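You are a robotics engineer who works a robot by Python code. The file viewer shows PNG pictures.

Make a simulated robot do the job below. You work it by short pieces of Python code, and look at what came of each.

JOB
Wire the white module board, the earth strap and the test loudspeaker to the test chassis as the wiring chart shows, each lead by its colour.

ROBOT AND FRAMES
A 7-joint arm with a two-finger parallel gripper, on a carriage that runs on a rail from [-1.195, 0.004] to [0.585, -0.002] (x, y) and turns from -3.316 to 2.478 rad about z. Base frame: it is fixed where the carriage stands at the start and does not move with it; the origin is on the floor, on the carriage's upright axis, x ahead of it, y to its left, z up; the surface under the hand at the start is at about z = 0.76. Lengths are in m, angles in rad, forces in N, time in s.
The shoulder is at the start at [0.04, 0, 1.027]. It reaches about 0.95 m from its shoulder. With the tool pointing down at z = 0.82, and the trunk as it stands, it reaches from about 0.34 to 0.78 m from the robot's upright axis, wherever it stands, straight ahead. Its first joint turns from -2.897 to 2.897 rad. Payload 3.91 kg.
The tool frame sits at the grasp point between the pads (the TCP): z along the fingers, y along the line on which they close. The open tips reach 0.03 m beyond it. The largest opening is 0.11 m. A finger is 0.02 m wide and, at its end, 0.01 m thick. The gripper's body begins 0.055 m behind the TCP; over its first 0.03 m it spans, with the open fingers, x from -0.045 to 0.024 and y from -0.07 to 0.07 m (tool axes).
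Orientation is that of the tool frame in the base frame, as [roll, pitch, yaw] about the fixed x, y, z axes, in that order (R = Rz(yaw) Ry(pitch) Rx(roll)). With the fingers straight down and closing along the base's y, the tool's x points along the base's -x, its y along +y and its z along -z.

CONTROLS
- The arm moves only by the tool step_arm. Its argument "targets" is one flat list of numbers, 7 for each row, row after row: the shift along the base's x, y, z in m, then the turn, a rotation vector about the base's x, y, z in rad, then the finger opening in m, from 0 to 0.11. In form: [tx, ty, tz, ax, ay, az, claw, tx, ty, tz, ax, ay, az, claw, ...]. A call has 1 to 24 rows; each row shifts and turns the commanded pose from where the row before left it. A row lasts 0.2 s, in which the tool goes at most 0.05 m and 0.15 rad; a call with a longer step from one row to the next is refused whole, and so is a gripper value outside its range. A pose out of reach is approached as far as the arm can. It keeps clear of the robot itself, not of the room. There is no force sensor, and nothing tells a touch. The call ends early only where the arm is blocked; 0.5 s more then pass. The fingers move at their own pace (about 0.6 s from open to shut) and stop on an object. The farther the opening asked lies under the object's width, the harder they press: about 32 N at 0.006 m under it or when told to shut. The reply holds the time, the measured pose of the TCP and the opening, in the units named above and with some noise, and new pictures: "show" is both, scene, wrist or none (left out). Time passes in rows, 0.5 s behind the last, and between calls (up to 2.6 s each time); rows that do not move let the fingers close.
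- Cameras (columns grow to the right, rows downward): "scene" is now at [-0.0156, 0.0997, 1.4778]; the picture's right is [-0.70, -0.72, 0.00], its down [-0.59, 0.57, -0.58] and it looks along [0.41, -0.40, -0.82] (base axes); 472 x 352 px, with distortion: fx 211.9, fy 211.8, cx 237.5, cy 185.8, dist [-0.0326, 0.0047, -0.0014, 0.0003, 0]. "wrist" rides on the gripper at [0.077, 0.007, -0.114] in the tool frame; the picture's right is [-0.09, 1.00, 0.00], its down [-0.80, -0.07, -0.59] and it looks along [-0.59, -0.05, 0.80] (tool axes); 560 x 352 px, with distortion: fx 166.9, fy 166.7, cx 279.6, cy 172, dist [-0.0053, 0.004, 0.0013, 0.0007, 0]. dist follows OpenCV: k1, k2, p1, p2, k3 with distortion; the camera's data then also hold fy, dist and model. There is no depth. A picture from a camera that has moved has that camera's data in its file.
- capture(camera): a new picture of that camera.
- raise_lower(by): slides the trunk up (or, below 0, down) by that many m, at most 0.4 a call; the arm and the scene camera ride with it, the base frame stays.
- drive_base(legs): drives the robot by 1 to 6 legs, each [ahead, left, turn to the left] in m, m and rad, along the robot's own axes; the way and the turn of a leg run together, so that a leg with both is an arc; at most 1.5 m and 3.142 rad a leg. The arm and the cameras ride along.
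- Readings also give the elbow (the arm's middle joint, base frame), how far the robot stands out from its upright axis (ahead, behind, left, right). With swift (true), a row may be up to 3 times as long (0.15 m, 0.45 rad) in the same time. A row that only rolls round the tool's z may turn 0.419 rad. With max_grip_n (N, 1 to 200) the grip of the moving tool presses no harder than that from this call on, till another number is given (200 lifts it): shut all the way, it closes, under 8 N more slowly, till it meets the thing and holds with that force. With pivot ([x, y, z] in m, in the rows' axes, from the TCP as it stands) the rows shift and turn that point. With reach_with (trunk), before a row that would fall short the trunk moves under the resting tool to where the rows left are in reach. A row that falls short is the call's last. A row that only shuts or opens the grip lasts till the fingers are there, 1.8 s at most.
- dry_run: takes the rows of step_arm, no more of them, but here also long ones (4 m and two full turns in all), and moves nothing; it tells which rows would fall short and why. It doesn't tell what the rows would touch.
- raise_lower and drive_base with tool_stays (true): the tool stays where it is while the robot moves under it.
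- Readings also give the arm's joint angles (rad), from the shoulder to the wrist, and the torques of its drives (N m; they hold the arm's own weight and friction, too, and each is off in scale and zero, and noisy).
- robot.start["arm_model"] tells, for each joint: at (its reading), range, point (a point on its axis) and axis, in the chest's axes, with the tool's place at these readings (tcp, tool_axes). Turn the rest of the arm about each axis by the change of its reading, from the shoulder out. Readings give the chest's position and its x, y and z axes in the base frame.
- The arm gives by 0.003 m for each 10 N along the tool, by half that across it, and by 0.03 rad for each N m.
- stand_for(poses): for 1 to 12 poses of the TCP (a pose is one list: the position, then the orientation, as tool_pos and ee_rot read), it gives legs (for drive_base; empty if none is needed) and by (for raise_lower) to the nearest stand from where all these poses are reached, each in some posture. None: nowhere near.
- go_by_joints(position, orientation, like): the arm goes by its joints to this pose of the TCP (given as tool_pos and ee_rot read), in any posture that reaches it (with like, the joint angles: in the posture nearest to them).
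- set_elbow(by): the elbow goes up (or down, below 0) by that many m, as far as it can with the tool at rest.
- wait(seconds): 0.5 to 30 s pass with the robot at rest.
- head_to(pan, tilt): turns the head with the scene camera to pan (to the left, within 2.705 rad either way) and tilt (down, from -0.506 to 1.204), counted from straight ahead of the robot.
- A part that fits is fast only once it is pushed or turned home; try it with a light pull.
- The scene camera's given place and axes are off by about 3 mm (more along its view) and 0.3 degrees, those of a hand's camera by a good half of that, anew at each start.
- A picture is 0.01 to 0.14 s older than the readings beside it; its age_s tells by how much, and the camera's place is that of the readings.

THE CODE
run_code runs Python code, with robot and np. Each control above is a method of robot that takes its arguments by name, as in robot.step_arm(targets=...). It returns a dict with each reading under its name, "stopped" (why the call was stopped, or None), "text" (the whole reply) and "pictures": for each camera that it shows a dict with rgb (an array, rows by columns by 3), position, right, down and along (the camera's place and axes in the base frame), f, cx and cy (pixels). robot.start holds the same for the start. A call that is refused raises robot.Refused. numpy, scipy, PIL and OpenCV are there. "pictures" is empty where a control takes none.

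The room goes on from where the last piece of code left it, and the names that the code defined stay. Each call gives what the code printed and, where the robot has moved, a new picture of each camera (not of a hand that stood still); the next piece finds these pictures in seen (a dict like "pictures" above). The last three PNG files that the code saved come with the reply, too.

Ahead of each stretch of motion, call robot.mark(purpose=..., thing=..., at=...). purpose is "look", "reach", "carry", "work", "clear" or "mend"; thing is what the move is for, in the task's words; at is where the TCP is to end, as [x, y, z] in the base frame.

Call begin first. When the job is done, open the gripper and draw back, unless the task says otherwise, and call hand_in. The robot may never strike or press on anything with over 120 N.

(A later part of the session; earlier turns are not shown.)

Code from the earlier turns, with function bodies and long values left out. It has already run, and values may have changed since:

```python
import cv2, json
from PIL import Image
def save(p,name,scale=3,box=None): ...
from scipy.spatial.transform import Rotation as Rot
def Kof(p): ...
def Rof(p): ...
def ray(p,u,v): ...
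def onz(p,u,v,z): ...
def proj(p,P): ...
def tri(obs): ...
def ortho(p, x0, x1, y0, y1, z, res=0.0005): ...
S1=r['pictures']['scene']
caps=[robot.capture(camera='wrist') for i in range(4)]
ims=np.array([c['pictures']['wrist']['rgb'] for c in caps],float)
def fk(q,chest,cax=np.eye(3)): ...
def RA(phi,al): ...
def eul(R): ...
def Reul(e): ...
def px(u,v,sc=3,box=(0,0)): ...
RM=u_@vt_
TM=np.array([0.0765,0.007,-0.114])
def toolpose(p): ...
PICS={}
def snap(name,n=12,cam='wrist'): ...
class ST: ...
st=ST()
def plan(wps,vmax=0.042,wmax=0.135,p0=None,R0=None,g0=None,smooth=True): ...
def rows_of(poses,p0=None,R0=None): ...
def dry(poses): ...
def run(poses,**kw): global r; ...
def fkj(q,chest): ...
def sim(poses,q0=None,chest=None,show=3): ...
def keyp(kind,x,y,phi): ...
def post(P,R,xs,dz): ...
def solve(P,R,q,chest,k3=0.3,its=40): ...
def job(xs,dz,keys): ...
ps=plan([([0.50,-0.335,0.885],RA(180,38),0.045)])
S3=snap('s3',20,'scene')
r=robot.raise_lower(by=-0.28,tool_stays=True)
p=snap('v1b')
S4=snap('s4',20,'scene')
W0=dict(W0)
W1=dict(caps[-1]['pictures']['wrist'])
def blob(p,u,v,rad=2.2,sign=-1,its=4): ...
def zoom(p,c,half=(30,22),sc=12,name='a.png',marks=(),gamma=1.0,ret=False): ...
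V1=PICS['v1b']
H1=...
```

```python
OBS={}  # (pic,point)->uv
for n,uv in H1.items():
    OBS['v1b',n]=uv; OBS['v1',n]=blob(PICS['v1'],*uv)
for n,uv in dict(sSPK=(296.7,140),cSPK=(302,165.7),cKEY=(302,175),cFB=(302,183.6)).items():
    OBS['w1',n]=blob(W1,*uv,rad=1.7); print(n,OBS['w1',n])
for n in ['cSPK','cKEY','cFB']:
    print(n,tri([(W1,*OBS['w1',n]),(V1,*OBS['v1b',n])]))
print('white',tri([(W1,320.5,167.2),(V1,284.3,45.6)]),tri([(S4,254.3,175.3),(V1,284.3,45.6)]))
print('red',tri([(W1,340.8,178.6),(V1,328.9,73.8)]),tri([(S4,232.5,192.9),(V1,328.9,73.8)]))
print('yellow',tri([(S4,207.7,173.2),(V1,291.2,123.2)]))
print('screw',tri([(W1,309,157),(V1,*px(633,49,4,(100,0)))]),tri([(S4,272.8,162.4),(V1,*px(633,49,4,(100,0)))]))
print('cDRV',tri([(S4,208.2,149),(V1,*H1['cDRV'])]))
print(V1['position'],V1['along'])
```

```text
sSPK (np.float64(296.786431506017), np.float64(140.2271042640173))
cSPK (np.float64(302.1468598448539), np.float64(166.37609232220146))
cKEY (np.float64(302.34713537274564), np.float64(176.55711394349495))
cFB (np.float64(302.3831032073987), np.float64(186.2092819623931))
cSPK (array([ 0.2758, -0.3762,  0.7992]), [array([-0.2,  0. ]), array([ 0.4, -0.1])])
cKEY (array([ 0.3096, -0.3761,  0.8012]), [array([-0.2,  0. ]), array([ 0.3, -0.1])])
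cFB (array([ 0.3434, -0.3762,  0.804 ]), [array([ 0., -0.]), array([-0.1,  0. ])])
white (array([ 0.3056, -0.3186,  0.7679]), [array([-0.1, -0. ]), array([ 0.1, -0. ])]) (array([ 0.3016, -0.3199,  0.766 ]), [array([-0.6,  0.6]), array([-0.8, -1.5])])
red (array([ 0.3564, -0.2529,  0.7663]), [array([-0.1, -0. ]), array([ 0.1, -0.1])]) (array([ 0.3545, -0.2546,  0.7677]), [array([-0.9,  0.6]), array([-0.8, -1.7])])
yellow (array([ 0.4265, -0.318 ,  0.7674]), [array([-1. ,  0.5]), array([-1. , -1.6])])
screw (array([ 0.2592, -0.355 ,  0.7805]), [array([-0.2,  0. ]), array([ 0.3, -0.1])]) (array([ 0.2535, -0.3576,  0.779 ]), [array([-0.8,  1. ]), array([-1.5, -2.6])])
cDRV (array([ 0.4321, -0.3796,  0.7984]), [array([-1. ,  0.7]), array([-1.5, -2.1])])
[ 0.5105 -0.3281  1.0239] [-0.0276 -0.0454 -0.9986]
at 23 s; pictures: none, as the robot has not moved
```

```python
from scipy import ndimage as ndi
def spot(p,u,v,sig=1.0,sign=-1,rad=1.5):
    g=np.asarray(p['rgb'],float).mean(2); sc=10; h=10
    x0,y0=int(round(u))-h,int(round(v))-h
    sub=cv2.copyMakeBorder(g,20,20,20,20,cv2.BORDER_REPLICATE)[y0+20:y0+2*h+21,x0+20:x0+2*h+21]
    sub=ndi.zoom(sub,sc,order=3,grid_mode=True,mode='nearest')
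    L=-sign*ndi.gaussian_laplace(sub,np.array(sig)*sc)
    Y,X=np.mgrid[:sub.shape[0],:sub.shape[1]]; X=(X+.5)/sc-.5+x0; Y=(Y+.5)/sc-.5+y0
    L[(X-u)**2+(Y-v)**2>rad**2]=-1e9; w=np.clip(L-0.9*L.max(),0,None)
    return float((w*X).sum()/w.sum()),float((w*Y).sum()/w.sum())
for n,uv in dict(sSPK=(296.7,140),cSPK=(302,165.7),cKEY=(302,175),cFB=(302,183.6)).items():
    OBS['w1',n]=spot(W1,*uv,sig=0.7,rad=1.2); print(n,OBS['w1',n])
for n,uv in H1.items():
    OBS['v1b',n]=spot(V1,*uv); OBS['v1',n]=spot(PICS['v1'],*uv); print(n,np.round(OBS['v1b',n],2),np.round(OBS['v1',n],2))
for n in ['cSPK','cKEY','cFB']:
    print(n,tri([(W1,*OBS['w1',n]),(V1,*OBS['v1b',n])]))
for n in H1: print(n,onz(V1,*OBS['v1b',n],0.797),onz(PICS['v1'],*OBS['v1',n],0.797))
for n,uv in dict(tip=(290.9,108.3),fl=(287.2,116.3),fr=(295.2,116.3),bl=(287.4,130),br=(295.3,130),relief=(291.2,137)).items():
    print(n,onz(V1,*uv,0.766 if n in('tip','relief') else 0.772))
print('board edge',onz(V1,276,132,0.76),onz(V1,270,30,0.76))
```

```text
sSPK (296.7962187248159, 140.19861106705014)
cSPK (302.1312243490402, 165.99706790302977)
cKEY (302.18714608780755, 175.30035183869532)
cFB (302.3027151493111, 183.8245941098603)
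cSPK [241.22  11.92] [241.32  12.16]
cKEY [242.48  34.05] [242.63  34.27]
cFB [243.75  56.25] [243.9   56.53]
cAV [245.15  78.62] [245.32  78.92]
cB [246.39 101.12] [246.6  101.51]
cDRV [247.73 124.01] [247.95 124.42]
mDRV [198.97 182.64] [199.21 183.05]
cSPK (array([ 0.2751, -0.3762,  0.7985]), [array([-0.3,  0. ]), array([ 0.5, -0.1])])
cKEY (array([ 0.3072, -0.3764,  0.7985]), [array([-0.2,  0. ]), array([ 0.5, -0.1])])
cFB (array([ 0.3391, -0.3766,  0.7985]), [array([-0.2,  0. ]), array([ 0.5, -0.1])])
cSPK [ 0.2736 -0.3772  0.797 ] [ 0.2732 -0.3777  0.797 ]
cKEY [ 0.3059 -0.3774  0.797 ] [ 0.3055 -0.3778  0.797 ]
cFB [ 0.3381 -0.3776  0.797 ] [ 0.3378 -0.378   0.797 ]
cAV [ 0.3703 -0.3776  0.797 ] [ 0.37   -0.3779  0.797 ]
cB [ 0.4023 -0.3778  0.797 ] [ 0.4022 -0.3781  0.797 ]
cDRV [ 0.4347 -0.378   0.797 ] [ 0.4346 -0.3782  0.797 ]
mDRV [ 0.5111 -0.4517  0.797 ] [ 0.5112 -0.4518  0.797 ]
tip [ 0.4053 -0.3154  0.766 ]
fl [ 0.4196 -0.3222  0.772 ]
fr [ 0.4206 -0.3101  0.772 ]
bl [ 0.4406 -0.3233  0.772 ]
br [ 0.4416 -0.3114  0.772 ]
relief [ 0.4504 -0.3181  0.766 ]
board edge [ 0.439  -0.3415  0.76  ] [ 0.2708 -0.3399  0.76  ]
at 23 s; pictures: none, as the robot has not moved
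```

```python
def tproj(p,Pt):
    t,R=toolpose(p); return proj(p,np.atleast_2d(Pt)@R.T+t)
def fingerlines(p,w):
    L=[]
    for sg in(-1,1):
        y=sg*w/2
        L.append(tproj(p,[[0.01,y,-0.02],[0.01,y,0.03],[-0.01,y,0.03],[-0.01,y,-0.02]]))
        L.append(tproj(p,[[0.01,y,0.03],[0.01,y+sg*0.01,0.03],[0.01,y+sg*0.01,0.0]]))
    return L
zoom(V1,(283,165),(62,36),11,'a.png',marks=fingerlines(V1,0.0452))
zoom(V1,(283,165),(62,36),11,'b.png')
zoom(PICS['chart'],(285,165),(100,40),7,'c.png',marks=fingerlines(PICS['chart'],0.1101),gamma=0.6)
```

```text
a.png box (221, 129) sc 11
b.png box (221, 129) sc 11
c.png box (185, 125) sc 7
at 23 s; pictures: a.png, b.png, c.png
```

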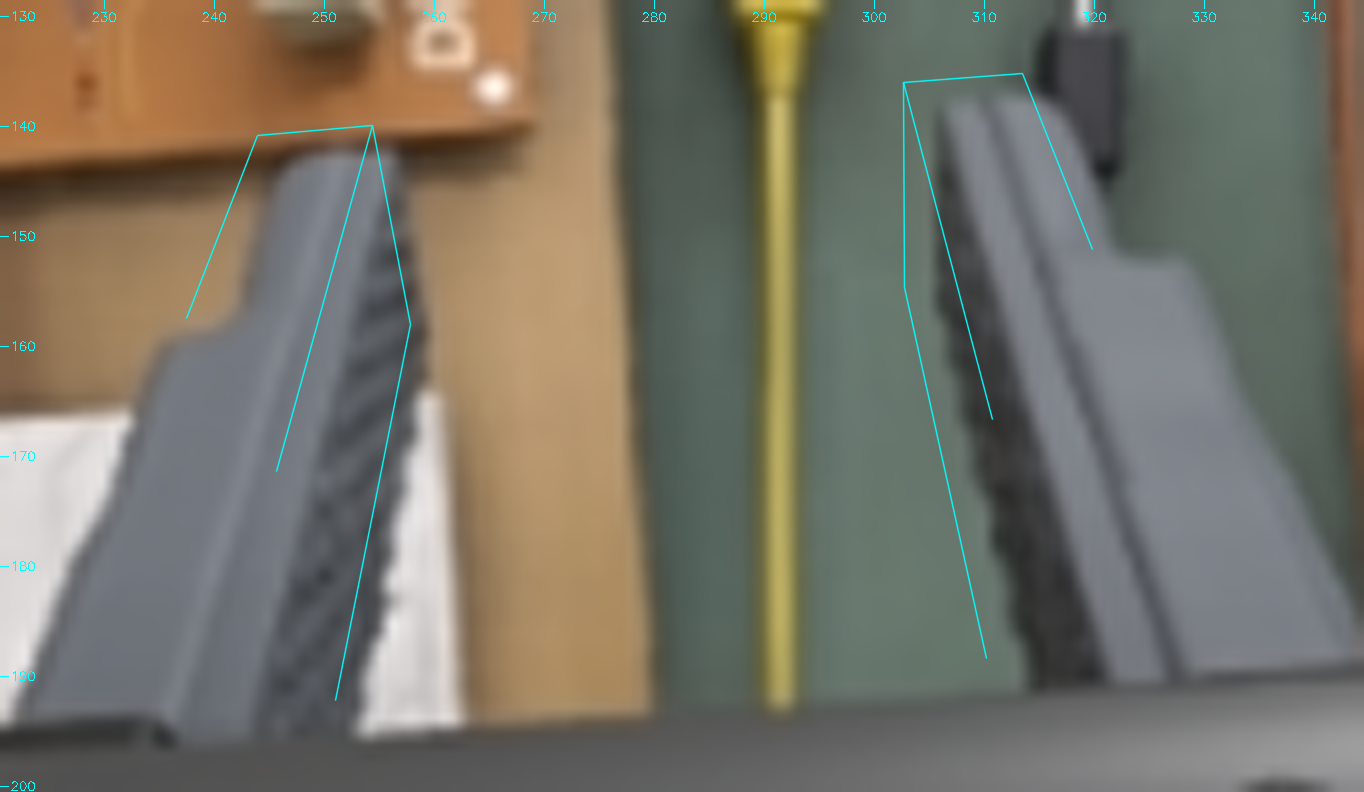

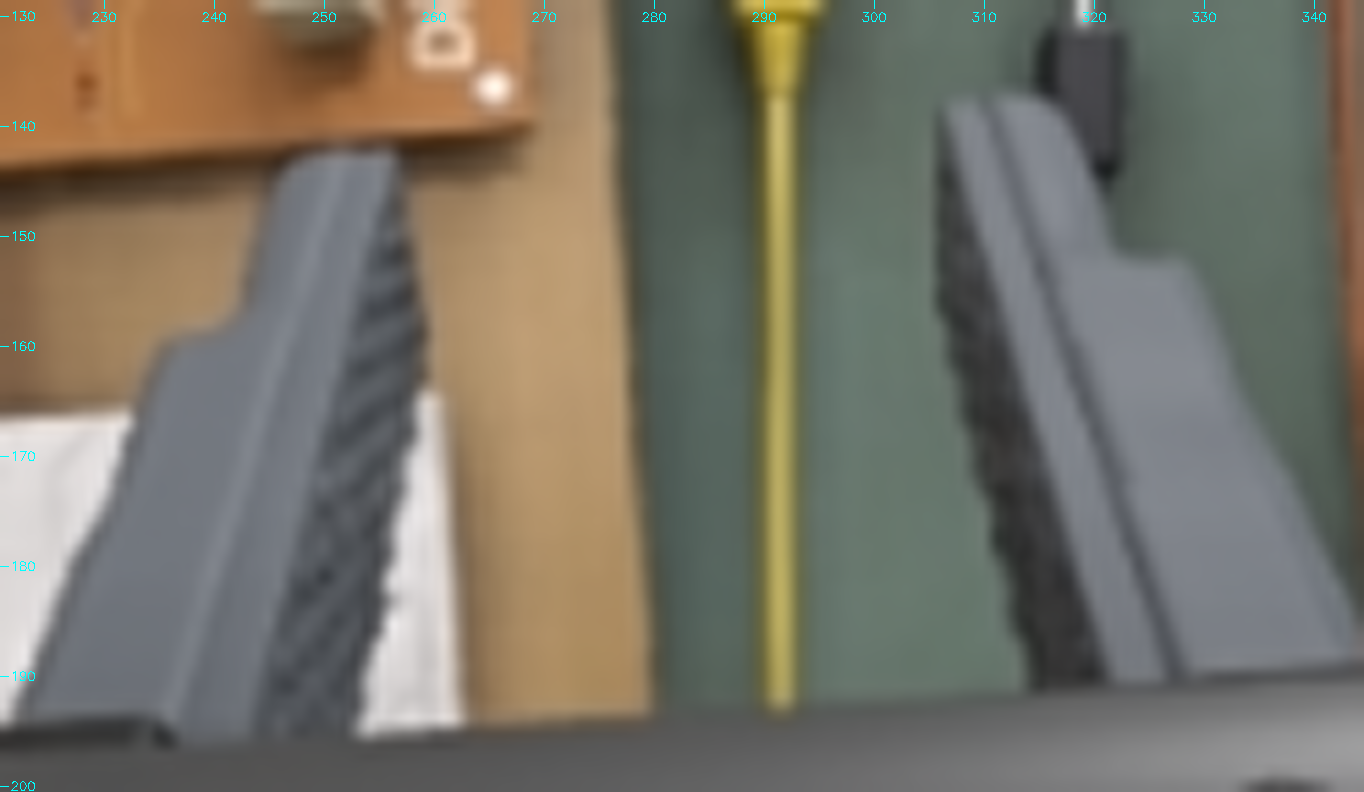

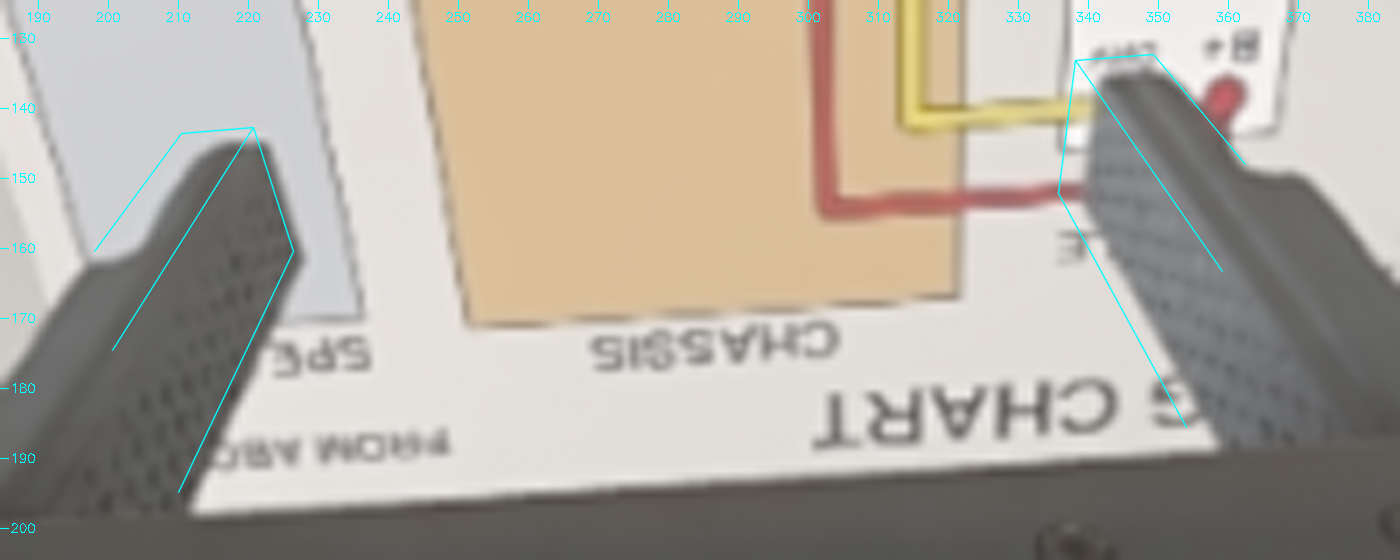

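```python
zoom(V1,(85,150),(85,100),5,'a.png'); zoom(PICS['chart'],(320,65),(135,65),5,'b.png')
```

```text
a.png box (0, 50) sc 5
b.png box (185, 0) sc 5
at 23 s; pictures: a.png, b.png
```

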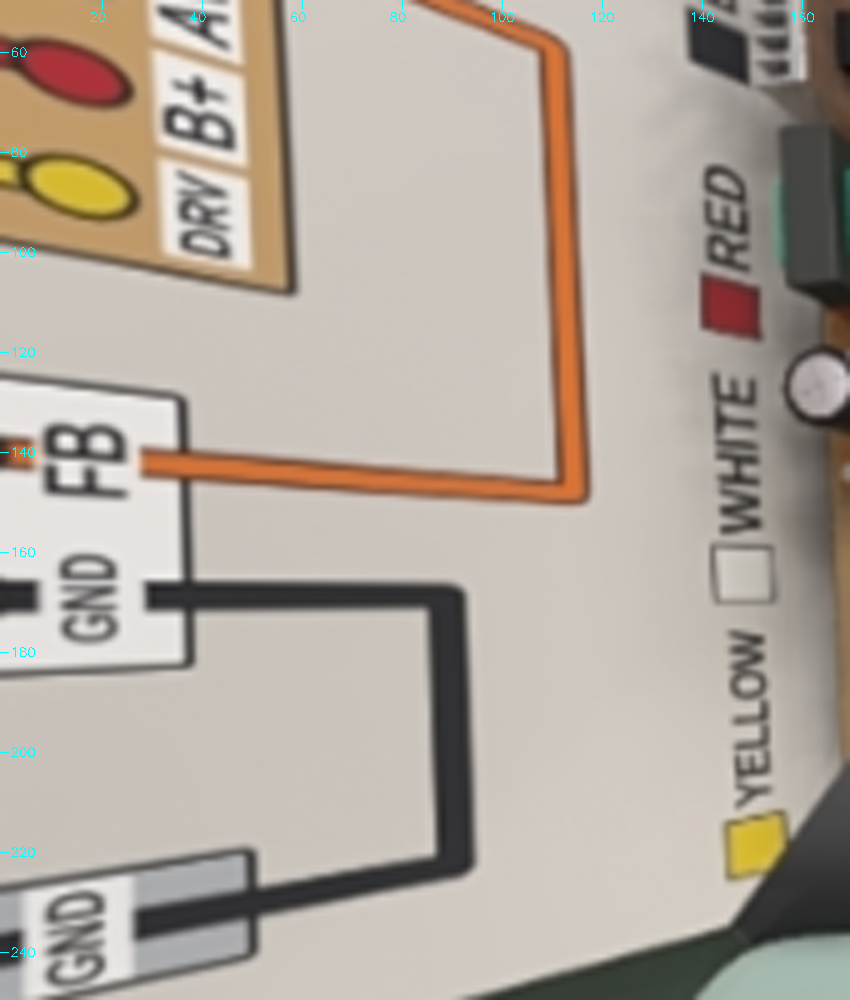

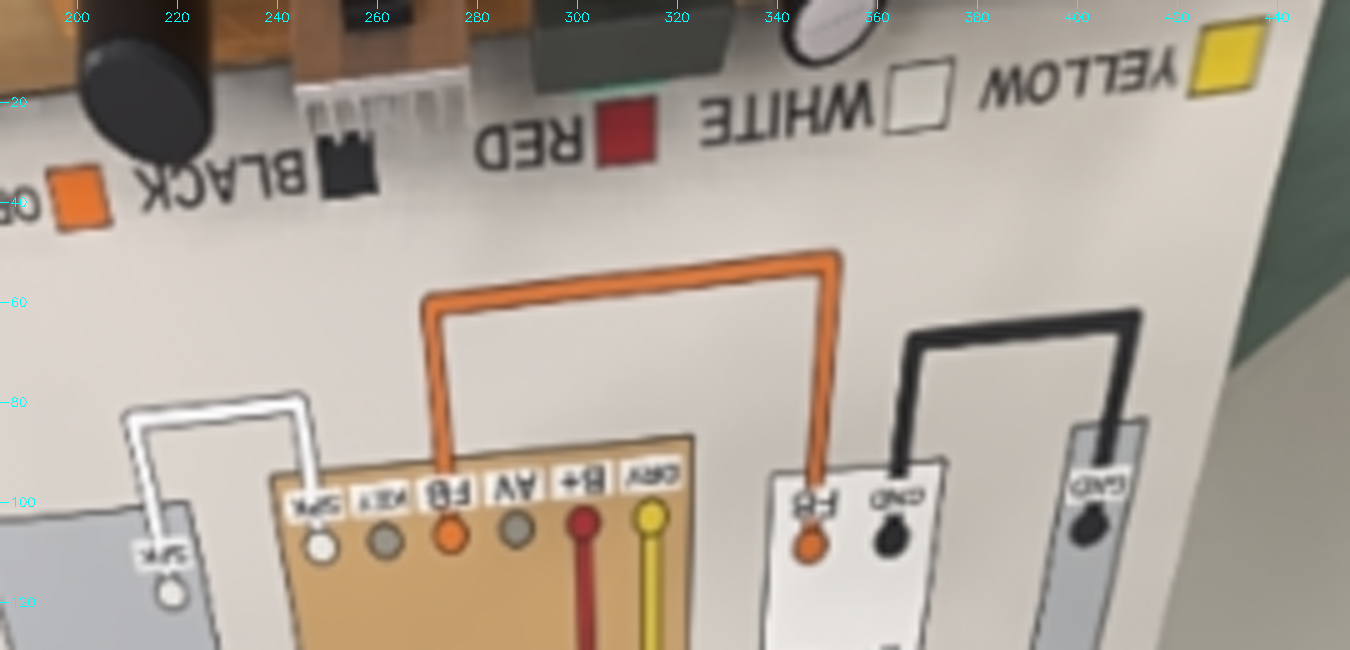

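```python
from scipy.optimize import least_squares
A=lambda u,v:px(u,v,5,(0,50)); B=lambda u,v:px(u,v,5,(185,0))
for n,a,b in [('k_red',A(731,306),B(626,131)),('k_wh',A(743,575),B(920,96)),('k_ye',A(758,845),B(1227,58)),('k_o1',A(574,492),B(831,260)),('k_o2',A(553,48),B(431,305)),('k_b1',A(446,596),B(915,340)),('k_b2',A(456,863),B(1131,319)),('k_drv',A(80,188),B(651,517)),('k_b',A(76,73),B(583,524)),('k_c',A(294,292),B(692,436))]:
    OBS['v1b',n]=a; OBS['chart',n]=b
FING=[((0.01,-1,0.0452),(256.8,142.0)),((-0.01,-1,0.0452),(259.6,160)),((0.01,1,0.0452),(306.0,137.8)),((-0.01,1,0.0452),(305.6,156)),
      ((0.01,-1,0.1101),(222.7,144.6)),((-0.01,-1,0.1101),(227.6,161.4)),((0.01,1,0.1101),(341.5,135.2)),((-0.01,1,0.1101),(339.7,153.5))]
KW=Kof(W0);DW=np.array(W0['dist'],float)
def pcam(c):
    c=np.atleast_2d(c);x=c[:,0]/c[:,2];y=c[:,1]/c[:,2];k=DW;r2=x*x+y*y;rad=1+k[0]*r2+k[1]*r2*r2
    return np.stack([(x*rad+2*k[2]*x*y+k[3]*(r2+2*x*x))*KW[0,0]+KW[0,2],(y*rad+k[2]*(r2+2*y*y)+2*k[3]*x*y)*KW[1,1]+KW[1,2]],1)
def rv(v): return Rot.from_rotvec(v).as_matrix()
CAL=dict(dt=np.zeros(3),dr=np.zeros(3)); PTS={}; PERR={}; WGT={}
def tpose(name):
    t,R=toolpose(PICS[name]); e=PERR.get(name,np.zeros(6)); return t+e[:3],rv(e[3:])@R
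def cam(name):
    t,R=tpose(name); p=dict(PICS[name]); Rc=R@rv(CAL['dr'])@RM
    p['position']=t+R@(TM+CAL['dt']);p['right'],p['down'],p['along']=Rc.T; return p
def tproj(Pt): return pcam((np.atleast_2d(Pt)-TM-CAL['dt'])@(rv(CAL['dr'])@RM))
SOCK=['cSPK','cKEY','cFB','cAV','cB','cDRV']
def BA(verbose=True,sp=0.0005,sr=0.0015):
    names=sorted({n for _,n in OBS}); names=[n for n in names if sum(1 for (a,b) in OBS if b==n and a!='v1')>=2 or n in SOCK]
    pics=sorted({a for a,n in OBS if n in names}); obs=[(pics.index(a),names.index(n),uv,WGT.get((a,n),0.5 if n.startswith('k_') else 0.25)) for (a,n),uv in OBS.items() if n in names]
    X0=[]
    for n in names:
        o=[(cam(a),*uv) for (a,b),uv in OBS.items() if b==n and a!='v1']
        X0.append(tri(o)[0] if len(o)>1 else onz(*o[0],0.7985))
    TP=[toolpose(PICS[a]) for a in pics]; pi=np.array([o[0] for o in obs]);ni=np.array([o[1] for o in obs]);UV=np.array([o[2] for o in obs]);SG=np.array([o[3] for o in obs])
    T=np.array([t for t,_ in TP]);RR=np.array([R for _,R in TP]); si=[names.index(n) for n in SOCK]
    def res(x,full=False):
        dt,dr,gap=x[:3]*1e-3,x[3:6]*1e-3,x[6]*1e-3; X=x[7:7+3*len(names)].reshape(-1,3)*1e-3; E=x[7+3*len(names):].reshape(-1,6)*1e-3
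        Rm=rv(dr)@RM; R=Rot.from_rotvec(E[:,3:]).as_matrix()@RR; t=T+E[:,:3]
        Pt=np.einsum('nij,ni->nj',R[pi],X[ni]-t[pi]); e=pcam((Pt-TM-dt)@Rm)-UV
        F=np.array([[f[0][0],f[0][1]*(f[0][2]+gap)/2,0.03] for f in FING]); ef=pcam((F-TM-dt)@Rm)-np.array([f[1] for f in FING])
        if full: return e,ef
        Sx=X[si]; line=(Sx[2:]-2*Sx[1:-1]+Sx[:-2]).ravel()/0.0001; lev=(Sx[1:,2]-Sx[:-1,2])/0.0001
        return np.r_[(e/SG[:,None]).ravel(),(ef/np.array([0.8,1.5])).ravel(),dt/0.002,dr/0.003,gap/0.002,(E[:,:3]/sp).ravel(),(E[:,3:]/sr).ravel(),line,lev]
    x0=np.r_[CAL['dt']*1e3,CAL['dr']*1e3,0,np.ravel(X0)*1e3,np.zeros(6*len(pics))]
    o=least_squares(res,x0,loss='soft_l1',f_scale=2.0); x=o.x
    sd=np.sqrt(np.diag(np.linalg.inv(o.jac.T@o.jac)))
    CAL['dt'],CAL['dr']=x[:3]*1e-3,x[3:6]*1e-3
    for i,n in enumerate(names): PTS[n]=x[7+3*i:10+3*i]*1e-3
    for i,a in enumerate(pics): PERR[a]=x[7+3*len(names)+6*i:][:6]*1e-3
    e,ef=res(x,True)
    if verbose:
        print('dt',x[:3],sd[:3],'dr',x[3:6],sd[3:6],'gap',x[6]); print('rms',np.sqrt((e**2).mean()),'fing',np.round(ef,1).tolist())
        for i,n in enumerate(names):
            if not n.startswith('k_'): print(n,PTS[n],np.round(sd[7+3*i:10+3*i],1))
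        for a in pics[-12:]: print(a,np.round(PERR[a]*1e3,1))
        for o_,ee in zip(obs,e):
            if np.abs(ee).max()>0.7: print('big',pics[o_[0]],names[o_[1]],ee)
BA()
```

```text
dt [ 1.2816 -2.1528  1.2656] [0.6392 0.4839 0.8165] dr [ 0.3819 -0.2227  2.1814] [2.7009 2.3693 2.1155] gap 1.1212206341289814
rms 0.07434761468507153 fing [[-0.5, -0.3], [0.1, -0.4], [-0.1, -0.2], [0.3, 0.1], [-0.1, -0.1], [0.7, 0.7], [0.2, -0.6], [-0.7, 0.1]]
cAV [ 0.3692 -0.3797  0.7983] [0.8 0.6 0.9]
cB [ 0.4012 -0.3799  0.7983] [0.7 0.6 0.9]
cDRV [ 0.4333 -0.38    0.7983] [0.7 0.5 0.9]
cFB [ 0.3372 -0.3795  0.7983] [0.9 0.6 0.9]
cKEY [ 0.3052 -0.3793  0.7983] [1.  0.7 0.9]
cSPK [ 0.2732 -0.3792  0.7983] [1.1 0.8 0.9]
chart [0.  0.1 0.  0.1 0.2 0.3]
v1 [-0.   0.2 -0.1  0.2 -0.3 -0.5]
v1b [-0.  -0.   0.1 -0.1  0.1 -0.2]
w1 [ 0.  -0.2  0.  -0.5 -0.2 -0.4]
at 23 s; pictures: none, as the robot has not moved
```

```python
t,R=tpose('v1b')
def boxl(x0,x1,y0,y1,z0,z1):
    return [np.array([[x0,y0,z0],[x1,y0,z0],[x1,y1,z0],[x0,y1,z0],[x0,y0,z0]]),np.array([[x0,y0,z1],[x1,y0,z1],[x1,y1,z1],[x0,y1,z1],[x0,y0,z1]])]
zoom(S4,(150,100),(55,55),9,'a.png',marks=[proj(S4,l@R.T+t) for l in boxl(-0.045,0.024,-0.07,0.07,-0.055,-0.085)],gamma=0.7)
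zoom(S1,(345,145),(45,45),10,'b.png',gamma=0.7)
c=cam('v1b')
for n,uv in dict(tip=(290.9,108.3),fl=(287.2,116.3),fr=(295.2,116.3),bl=(287.4,130),br=(295.3,130),relief=(291.2,137)).items():
    print(n,onz(c,*uv,0.766 if n in('tip','relief') else 0.772))
print('white',tri([(cam('w1'),320.5,167.2),(c,284.3,45.6)]))
print('red',tri([(cam('w1'),340.8,178.6),(c,328.9,73.8)]))
print('mDRV',onz(c,*OBS['v1b','mDRV'],0.7983),'sSPK',onz(cam('w1'),*OBS['w1','sSPK'],0.7983))
for n,uv in dict(mFB=(182.3,145),mGND=(167.5,143.5),mB=(175,132),mDRV=(187,133),cDRV=(208.2,149)).items(): print(n,onz(S4,*uv,0.7983))
```

```text
a.png box (95, 45) sc 9
b.png box (300, 100) sc 10
tip [ 0.4036 -0.3179  0.766 ]
fl [ 0.4178 -0.3246  0.772 ]
fr [ 0.4189 -0.3125  0.772 ]
bl [ 0.4389 -0.3258  0.772 ]
br [ 0.4399 -0.3139  0.772 ]
relief [ 0.4486 -0.3206  0.766 ]
white (array([ 0.304 , -0.3216,  0.7678]), [array([ 0.2, -0. ]), array([-0.3,  0.1])])
red (array([ 0.3549, -0.256 ,  0.7661]), [array([0.2, 0. ]), array([-0.4,  0.1])])
mDRV [ 0.5091 -0.4535  0.7983] sSPK [ 0.1953 -0.3907  0.7983]
mFB [ 0.5057 -0.3958  0.7983]
mGND [ 0.5496 -0.3999  0.7983]
mB [ 0.5431 -0.4565  0.7983]
mDRV [ 0.5055 -0.4537  0.7983]
cDRV [ 0.4298 -0.383   0.7983]
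at 23 s; pictures: a.png, b.png
```

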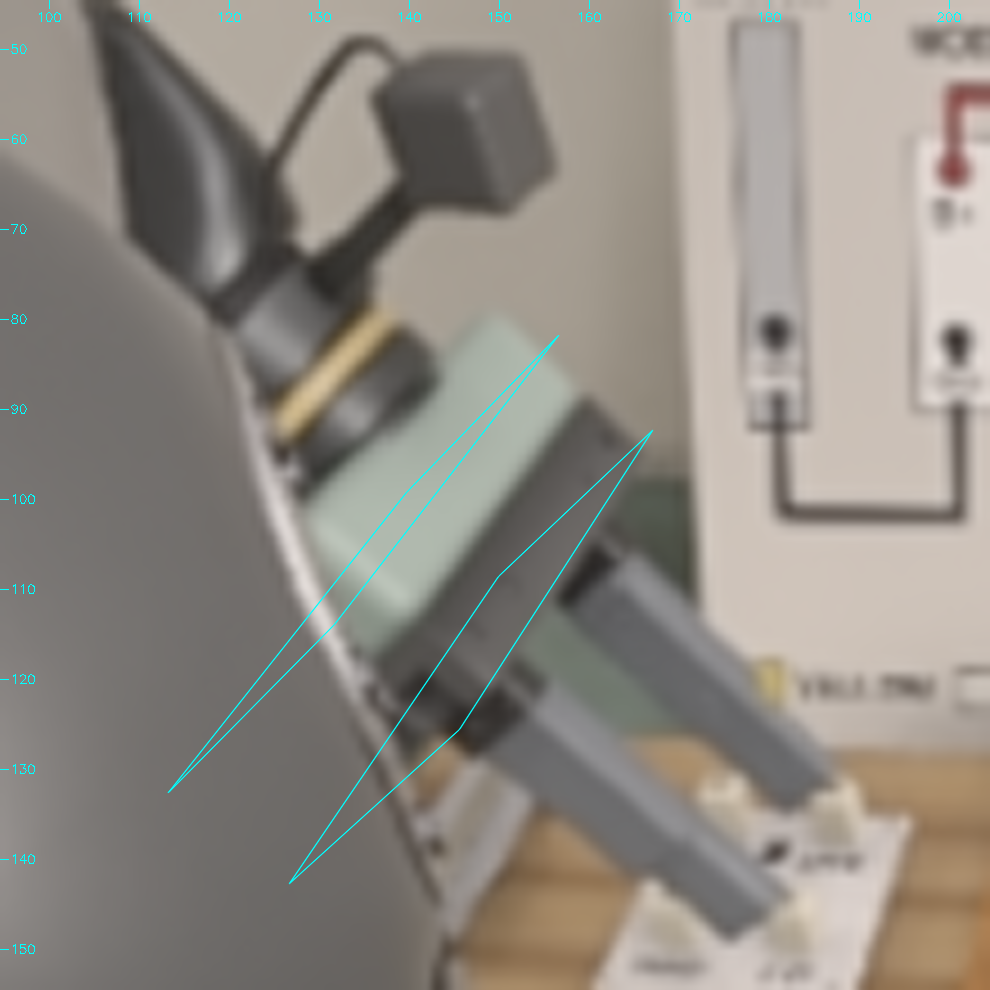

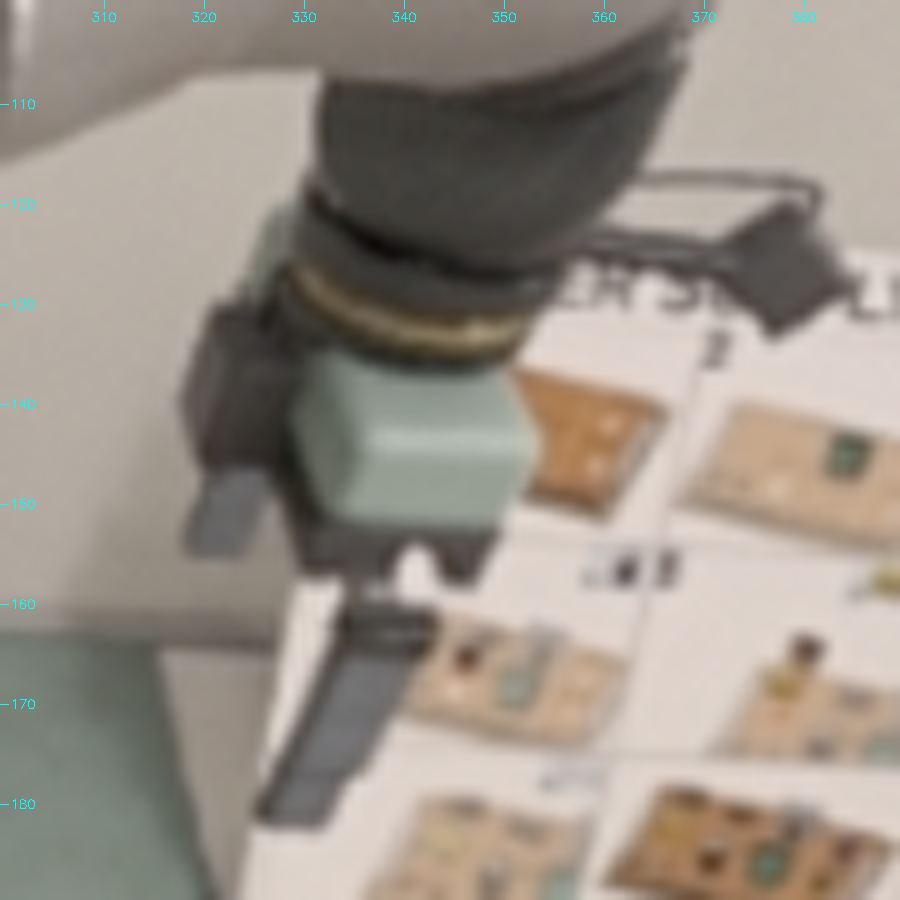

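```python
ZT=0.760
def gpose(c,az,th=45,back=0.0015,clear=0.002,zt=ZT):
    R=RA(az,th); h=np.array([np.cos(np.radians(az)),np.sin(np.radians(az)),0])
    corner=np.array([c[0],c[1],zt+clear])-back*h
    return corner-R@np.array([-0.01,0,0.03]),R
def sync(name=None):
    st.p,st.R=toolpose(PICS[name] if name else robot.capture(camera='wrist')['pictures']['wrist'])
sync('v1b')
P,R=gpose([0.4289,-0.3192],176.6); print(P)
robot.mark(purpose="reach",thing="yellow lead, chassis-end plug",at=list(map(float,P)))
ps=plan([(P+[0.003,0,0.024],R,0.024)],vmax=0.03)
run(ps); p=snap('y1a')
zoom(p,(265,115),(70,55),8,'a.png')
```

```text
[ 0.4445 -0.3201  0.7903]
t 23.7 cmd [ 0.4475 -0.3201  0.8143] cam-tool [ 0.4485 -0.3198  0.8129] read [0.4474, -0.318, 0.8129] roterr [-0.0047  0.0005 -0.0026] w 0.0238
 q [1.518, -0.01, 0.436, 2.065, -0.648, 1.562, -0.857] tau [-0.55, -8.46, 0.17, -9.77, -0.25, 0.71, 0.03] elbow [0.4335, -0.0294, 1.0943] chest [0.3786, -0.001, 0.7101]
a.png box (195, 60) sc 8
at 24 s; pictures: scene, wrist, a.png
```

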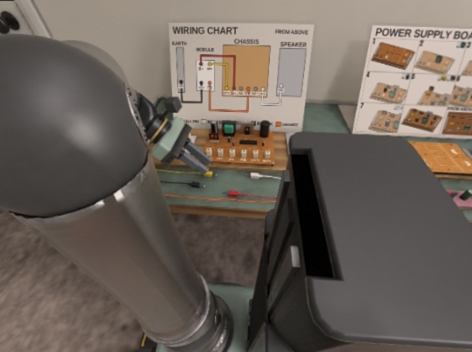

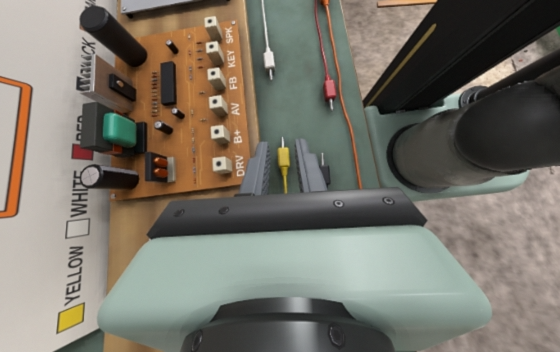

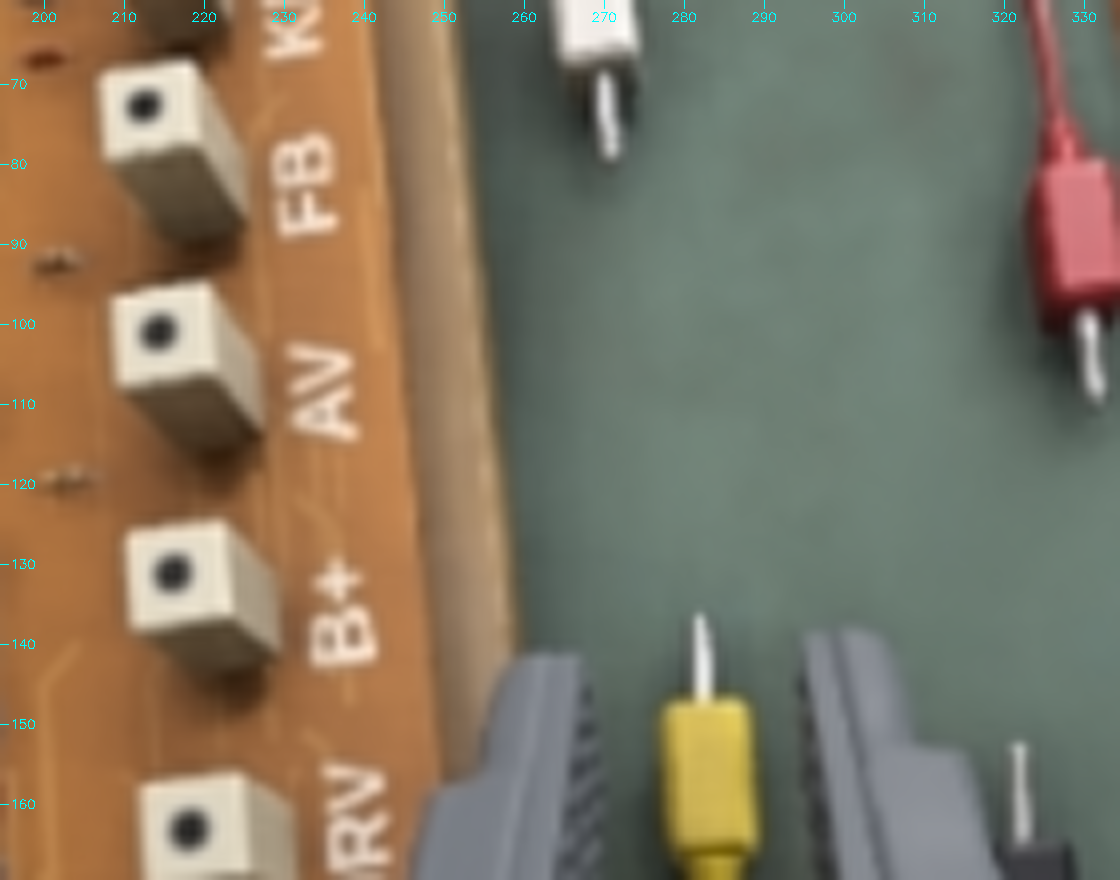

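```python
PTS['mDRV']=onz(cam('v1b'),*OBS['v1b','mDRV'],0.7983); PTS['sSPK']=onz(cam('w1'),*OBS['w1','sSPK'],0.7983)
def addholes(name,which,rad=2.0):
    c=cam(name)
    for n in which:
        uv=proj(c,PTS[n])[0]; d=(PTS[n]-c['position'])@c['along']; sg=np.clip(0.0013*167/d,0.7,1.6)
        if not(3<uv[0]<556 and 3<uv[1]<195): print(n,'out',uv); continue
        m=spot(PICS[name],*uv,sig=sg,rad=rad); OBS[name,n]=m; print(n,np.round(m,2),'d',np.round(np.array(m)-uv,2))
addholes('y1a',SOCK); BA()
c=cam('y1a');c0=cam('v1b');Z=lambda u,v:px(u,v,8,(195,60))
for n,a,b in [('tip',(290.9,108.3),Z(700,613)),('fl',(287.2,116.3),Z(663,704)),('fr',(295.2,116.3),Z(750,697)),('bl',(287.4,130),Z(671,857)),('br',(295.3,130),Z(759,850))]:
    print(n,tri([(c0,*a),(c,*b)]),onz(c,*b,0.766 if n=='tip' else 0.772))
print('white tip',tri([(c0,285.1,62.6),(c,*Z(610,161))]),'red tip',tri([(c0,329.3,90.5),(c,*Z(1097,403))]),'black tip',tri([(c0,319,122),(c,*Z(1018,742))]))
```

```text
cSPK [209.32  20.76] d [0.7  0.75]
cKEY [210.92  46.05] d [0.71 0.76]
cFB [212.56  72.82] d [0.69 0.85]
cAV [214.38 101.07] d [0.78 0.83]
cB [216.16 131.21] d [0.7  0.92]
cDRV [218.21 163.26] d [0.76 0.94]
dt [ 1.4755 -2.247   1.1922] [0.6139 0.463  0.7875] dr [-0.2331 -0.7294  2.2826] [2.5496 2.2304 2.1018] gap 1.1920438257631265
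rms 0.06778818947075355 fing [[-0.5, -0.3], [0.1, -0.3], [-0.0, -0.2], [0.3, 0.1], [-0.1, -0.0], [0.7, 0.7], [0.2, -0.5], [-0.7, 0.1]]
cAV [ 0.3695 -0.3795  0.7983] [0.8 0.5 0.9]
cB [ 0.4015 -0.3797  0.7983] [0.7 0.5 0.9]
cDRV [ 0.4335 -0.3799  0.7983] [0.7 0.5 0.9]
cFB [ 0.3374 -0.3793  0.7983] [0.8 0.6 0.9]
cKEY [ 0.3054 -0.3791  0.7983] [0.9 0.6 0.8]
cSPK [ 0.2734 -0.3789  0.7983] [1.  0.7 0.8]
chart [ 0.   0.1 -0.   0.2  0.1  0.3]
v1 [ 0.2  0.3 -0.2  0.3 -0.4 -0.6]
v1b [ 0.2  0.1  0.  -0.  -0.  -0.2]
w1 [ 0.  -0.2  0.  -0.4 -0.1 -0.3]
y1a [-0.5 -0.3  0.2 -0.1  0.   0.1]
tip (array([ 0.4016, -0.3173,  0.7598]), [array([0.1, 0.1]), array([-0.1, -0.1])]) [ 0.4041 -0.3171  0.766 ]
fl (array([ 0.417 , -0.3241,  0.7682]), [array([0.1, 0.2]), array([-0.2, -0.2])]) [ 0.4185 -0.3238  0.772 ]
fr (array([ 0.4179, -0.3119,  0.768 ]), [array([0.1, 0.1]), array([-0.1, -0.1])]) [ 0.4192 -0.3119  0.772 ]
bl (array([ 0.44  , -0.3255,  0.7745]), [array([0.2, 0.1]), array([-0.2, -0.2])]) [ 0.4397 -0.3253  0.772 ]
br (array([ 0.4406, -0.3137,  0.7734]), [array([0.1, 0. ]), array([-0.1, -0.1])]) [ 0.4404 -0.3135  0.772 ]
white tip (array([ 0.3279, -0.3215,  0.7623]), [array([-0.1,  0.1]), array([ 0.1, -0.1])]) red tip (array([ 0.3781, -0.2548,  0.7594]), [array([-0., -0.]), array([0., 0.])]) black tip (array([ 0.4294, -0.2763,  0.767 ]), [array([ 0., -0.]), array([-0.,  0.])])
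at 24 s; pictures: none, as the robot has not moved
```

```python
OFF=dict(p=np.zeros(3),R=np.eye(3))
def setoff(name):
    t,R=tpose(name); OFF['p']=t-st.p; OFF['R']=R@st.R.T; print('off',np.round(OFF['p']*1e3,1),np.round(Rot.from_matrix(OFF['R']).as_rotvec()*1e3,1))
def C(P,R,k=1.0): return np.array(P)-OFF['p']*k,rv(-k*Rot.from_matrix(OFF['R']).as_rotvec())@R
def grab(P,R,name):
    Pc,Rc=C(P,R); ps=plan([(Pc,Rc,st.g)],vmax=0.013); ps+=[(Pc,Rc,st.g),(Pc,Rc,0.0)]
    run(ps); return snap(name)
setoff('y1a')
P,R=gpose([0.4294,-0.3186],176.1,clear=0.002)
p=grab(P,R,'y1b'); print(P)
zoom(p,(265,135),(70,55),8,'a.png')
```

```text
off [ 0.5  0.  -1.2] [-4.9  0.5 -2.4]
t 25.0 cmd [ 0.4445 -0.3197  0.7915] cam-tool [ 0.4445 -0.3194  0.79  ] read [0.4436, -0.3194, 0.7895] roterr [-0.0028  0.0012 -0.0044] w 0.0106
 q [1.513, 0.017, 0.428, 2.107, -0.654, 1.522, -0.813] tau [-0.78, -9.12, 0.3, -8.94, -0.31, 0.59, -0.01] elbow [0.4359, -0.0416, 1.0914] chest [0.3786, -0.001, 0.7101]
[ 0.445  -0.3197  0.7903]
a.png box (195, 80) sc 8
at 25 s; pictures: scene, wrist, a.png
```

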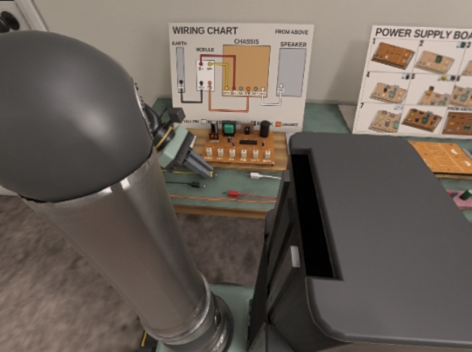

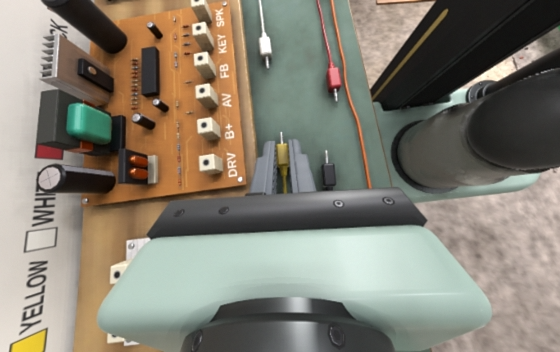

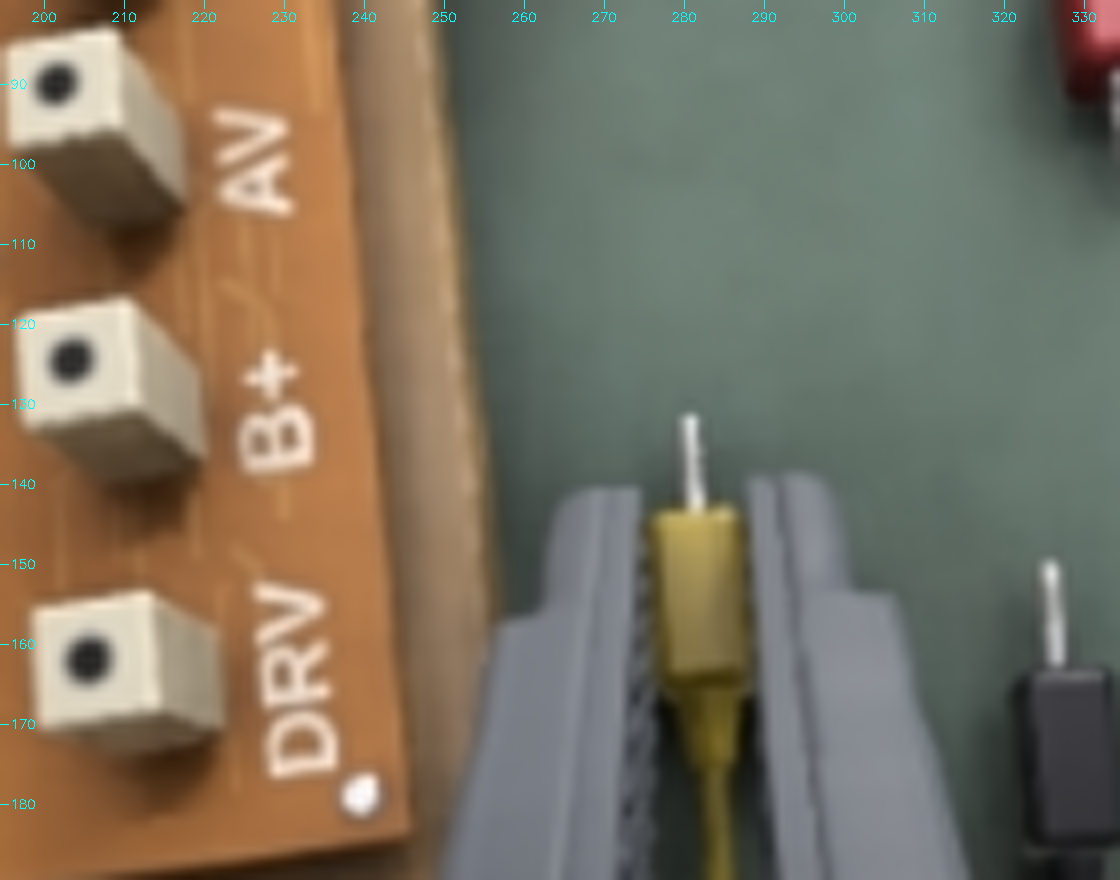

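```python
addholes('y1b',SOCK[1:]); BA()
c=cam('y1b');c1=cam('y1a');c0=cam('v1b');Z2=lambda u,v:px(u,v,8,(195,80))
print('black tip',tri([(c0,319,122),(c1,*Z(1018,742)),(c,*Z2(1050,561))]))
t,R=tpose('y1b')
for n,uv,z in [('tip',Z2(690,413),.7657),('fl',Z2(655,513),.7717),('fr',Z2(738,506),.7717),('bl',Z2(665,680),.7717),('br',Z2(748,674),.7717)]:
    X=onz(c,*uv,z); print(n,uv,X,R.T@(X-t))
zoom(PICS['y1b'],(283,152),(24,28),18,'a.png'); zoom(PICS['y1b'],(327,168),(24,28),18,'b.png',gamma=0.7)
```

```text
cKEY [197.96  27.5 ] d [0.79 0.09]
cFB [199.71  57.75] d [ 0.74 -0.01]
cAV [201.58  90.07] d [ 0.74 -0.1 ]
cB [203.48 124.6 ] d [ 0.63 -0.34]
cDRV [205.61 162.02] d [ 0.59 -0.39]
dt [ 1.4448 -2.2927  1.0637] [0.5917 0.4493 0.7701] dr [-0.5372 -0.1949  2.1522] [2.4578 2.1037 2.0847] gap 1.2359778499040275
rms 0.06468899746986415 fing [[-0.5, -0.3], [0.1, -0.3], [-0.0, -0.2], [0.3, 0.1], [-0.1, -0.0], [0.7, 0.7], [0.1, -0.5], [-0.7, 0.1]]
cAV [ 0.3693 -0.3794  0.7981] [0.7 0.5 0.8]
cB [ 0.4013 -0.3796  0.7981] [0.7 0.4 0.8]
cDRV [ 0.4334 -0.3798  0.7981] [0.6 0.4 0.8]
cFB [ 0.3372 -0.3792  0.7981] [0.8 0.5 0.8]
cKEY [ 0.3052 -0.379   0.7981] [0.9 0.6 0.8]
cSPK [ 0.2731 -0.3788  0.7981] [1.  0.6 0.8]
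chart [ 0.   0.1 -0.   0.2  0.1  0.2]
v1 [ 0.2  0.4 -0.2  0.4 -0.6 -0.7]
v1b [ 0.2  0.2 -0.   0.1 -0.1 -0.4]
w1 [-0.  -0.2 -0.  -0.4  0.1 -0.3]
y1a [-0.6 -0.2  0.1 -0.1 -0.2 -0.1]
y1b [ 0.2 -0.2  0.2 -0.1  0.4  0.5]
black tip (array([ 0.4295, -0.2762,  0.7671]), [array([-0. ,  0.1]), array([-0.1,  0.1]), array([ 0.1, -0.3])])
tip (280.8125, 131.1875) [ 0.4038 -0.3167  0.7657] [0.0116 0.0001 0.0463]
fl (276.4375, 143.6875) [ 0.4181 -0.3225  0.7717] [ 0.0054 -0.0047  0.0316]
fr (286.8125, 142.8125) [ 0.4188 -0.3126  0.7717] [0.0055 0.0052 0.0317]
bl (277.6875, 164.5625) [ 0.4385 -0.324   0.7717] [-0.009  -0.0048  0.0172]
br (288.0625, 163.8125) [ 0.4392 -0.3143  0.7717] [-0.009   0.005   0.0172]
a.png box (259, 124) sc 18
b.png box (303, 140) sc 18
at 25 s; pictures: a.png, b.png
```

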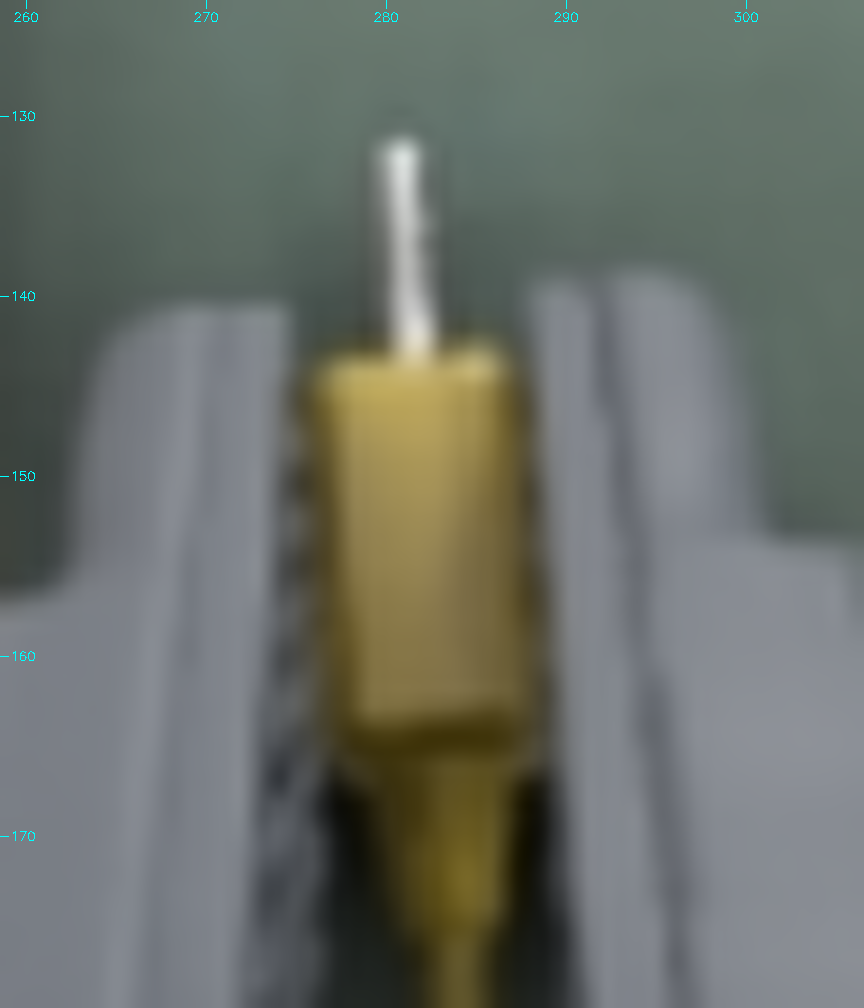

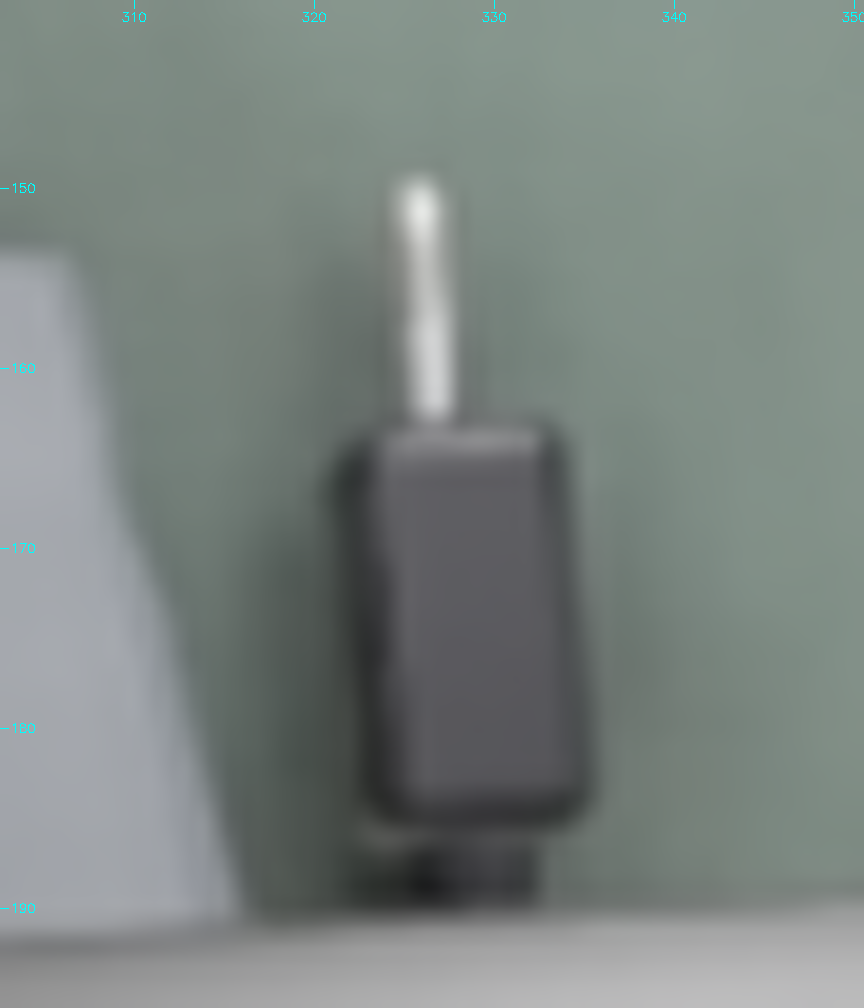

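```python
HOLD={}
def sethold(name,uv,z=0.766):
    c=cam(name);t,R=tpose(name); X=onz(c,*uv,z); HOLD['tip']=R.T@(X-t)
    up=R.T@np.array([0,0,1.]); a=np.array([-up[2],0,up[0]]); a/=np.linalg.norm(a); HOLD['ax']=a; HOLD['uv']=np.array(uv)
    HOLD['th']=np.degrees(np.arctan2(a[2],a[0])); print('hold',HOLD)
def ipose(tip,phi,dal=0):
    R=RA(phi,HOLD['th']-90+dal); return np.array(tip)-R@HOLD['tip'],R
def cpose(c,phi,al):
    R=RA(phi,al); return np.array(c)-R@(HOLD['tip']-0.025*HOLD['ax']),R
sethold('y1b',(280.9,131.2)); setoff('y1b')
S=PTS['cDRV']; up=np.array([0,0,1.])
wps=[(*cpose([0.426,-0.310,0.792],176,38),0),(*cpose([0.412,-0.285,0.822],168,-15),0),(*cpose([0.421,-0.325,0.834],156,-42),0),(*ipose(S+0.007*up,150),0)]
ps=plan(wps,vmax=0.022,wmax=0.11); sim(ps,show=6); dry(ps)
robot.mark(purpose="carry",thing="yellow lead to chassis DRV",at=list(map(float,ipose(S-0.014*up,150)[0])))
run(ps); p=snap('y1c'); zoom(p,(283,130),(70,55),8,'a.png')
```

```text
hold {'tip': array([0.0117, 0.0002, 0.046 ]), 'ax': array([0.7062, 0.    , 0.708 ]), 'uv': array([280.9, 131.2]), 'th': np.float64(45.07162117940913)}
off [ 0.1  0.  -1.3] [-2.9  1.6 -3.9]
0 [ 1.52 -0.07  0.37  2.08 -0.57  1.51 -0.93] dq 0.12 wrist [ 0.57 -0.32  0.97] elb [ 0.43 -0.01  1.09]
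6 [ 1.57 -0.3  -0.01  2.07 -0.05  1.36 -1.4 ] dq 0.09 wrist [ 0.42 -0.29  1.05] elb [0.42 0.07 1.08]
12 [ 1.64 -0.3  -0.29  2.13  0.51  1.32 -1.71] dq 0.1 wrist [ 0.29 -0.26  1.02] elb [0.41 0.08 1.08]
16 [ 1.67 -0.17 -0.28  2.12  0.8   1.19 -1.74] dq 0.06 wrist [ 0.29 -0.3   0.99] elb [0.41 0.03 1.09]
dry 17 every row is in reach
t 28.9 cmd [ 0.4123 -0.3679  0.8459] cam-tool [ 0.412  -0.3675  0.8418] read [0.4113, -0.3678, 0.8451] roterr [-0.0002 -0.0039 -0.0067] w 0.0106
 q [1.536, -0.18, -0.401, 2.129, 0.782, 1.166, -1.726] tau [-0.15, -6.79, 0.78, -10.27, 0.63, 0.09, 0.0] elbow [0.4035, 0.0321, 1.0928] chest [0.3786, -0.001, 0.7101]
a.png box (213, 75) sc 8
at 29 s; pictures: scene, wrist, a.png
```

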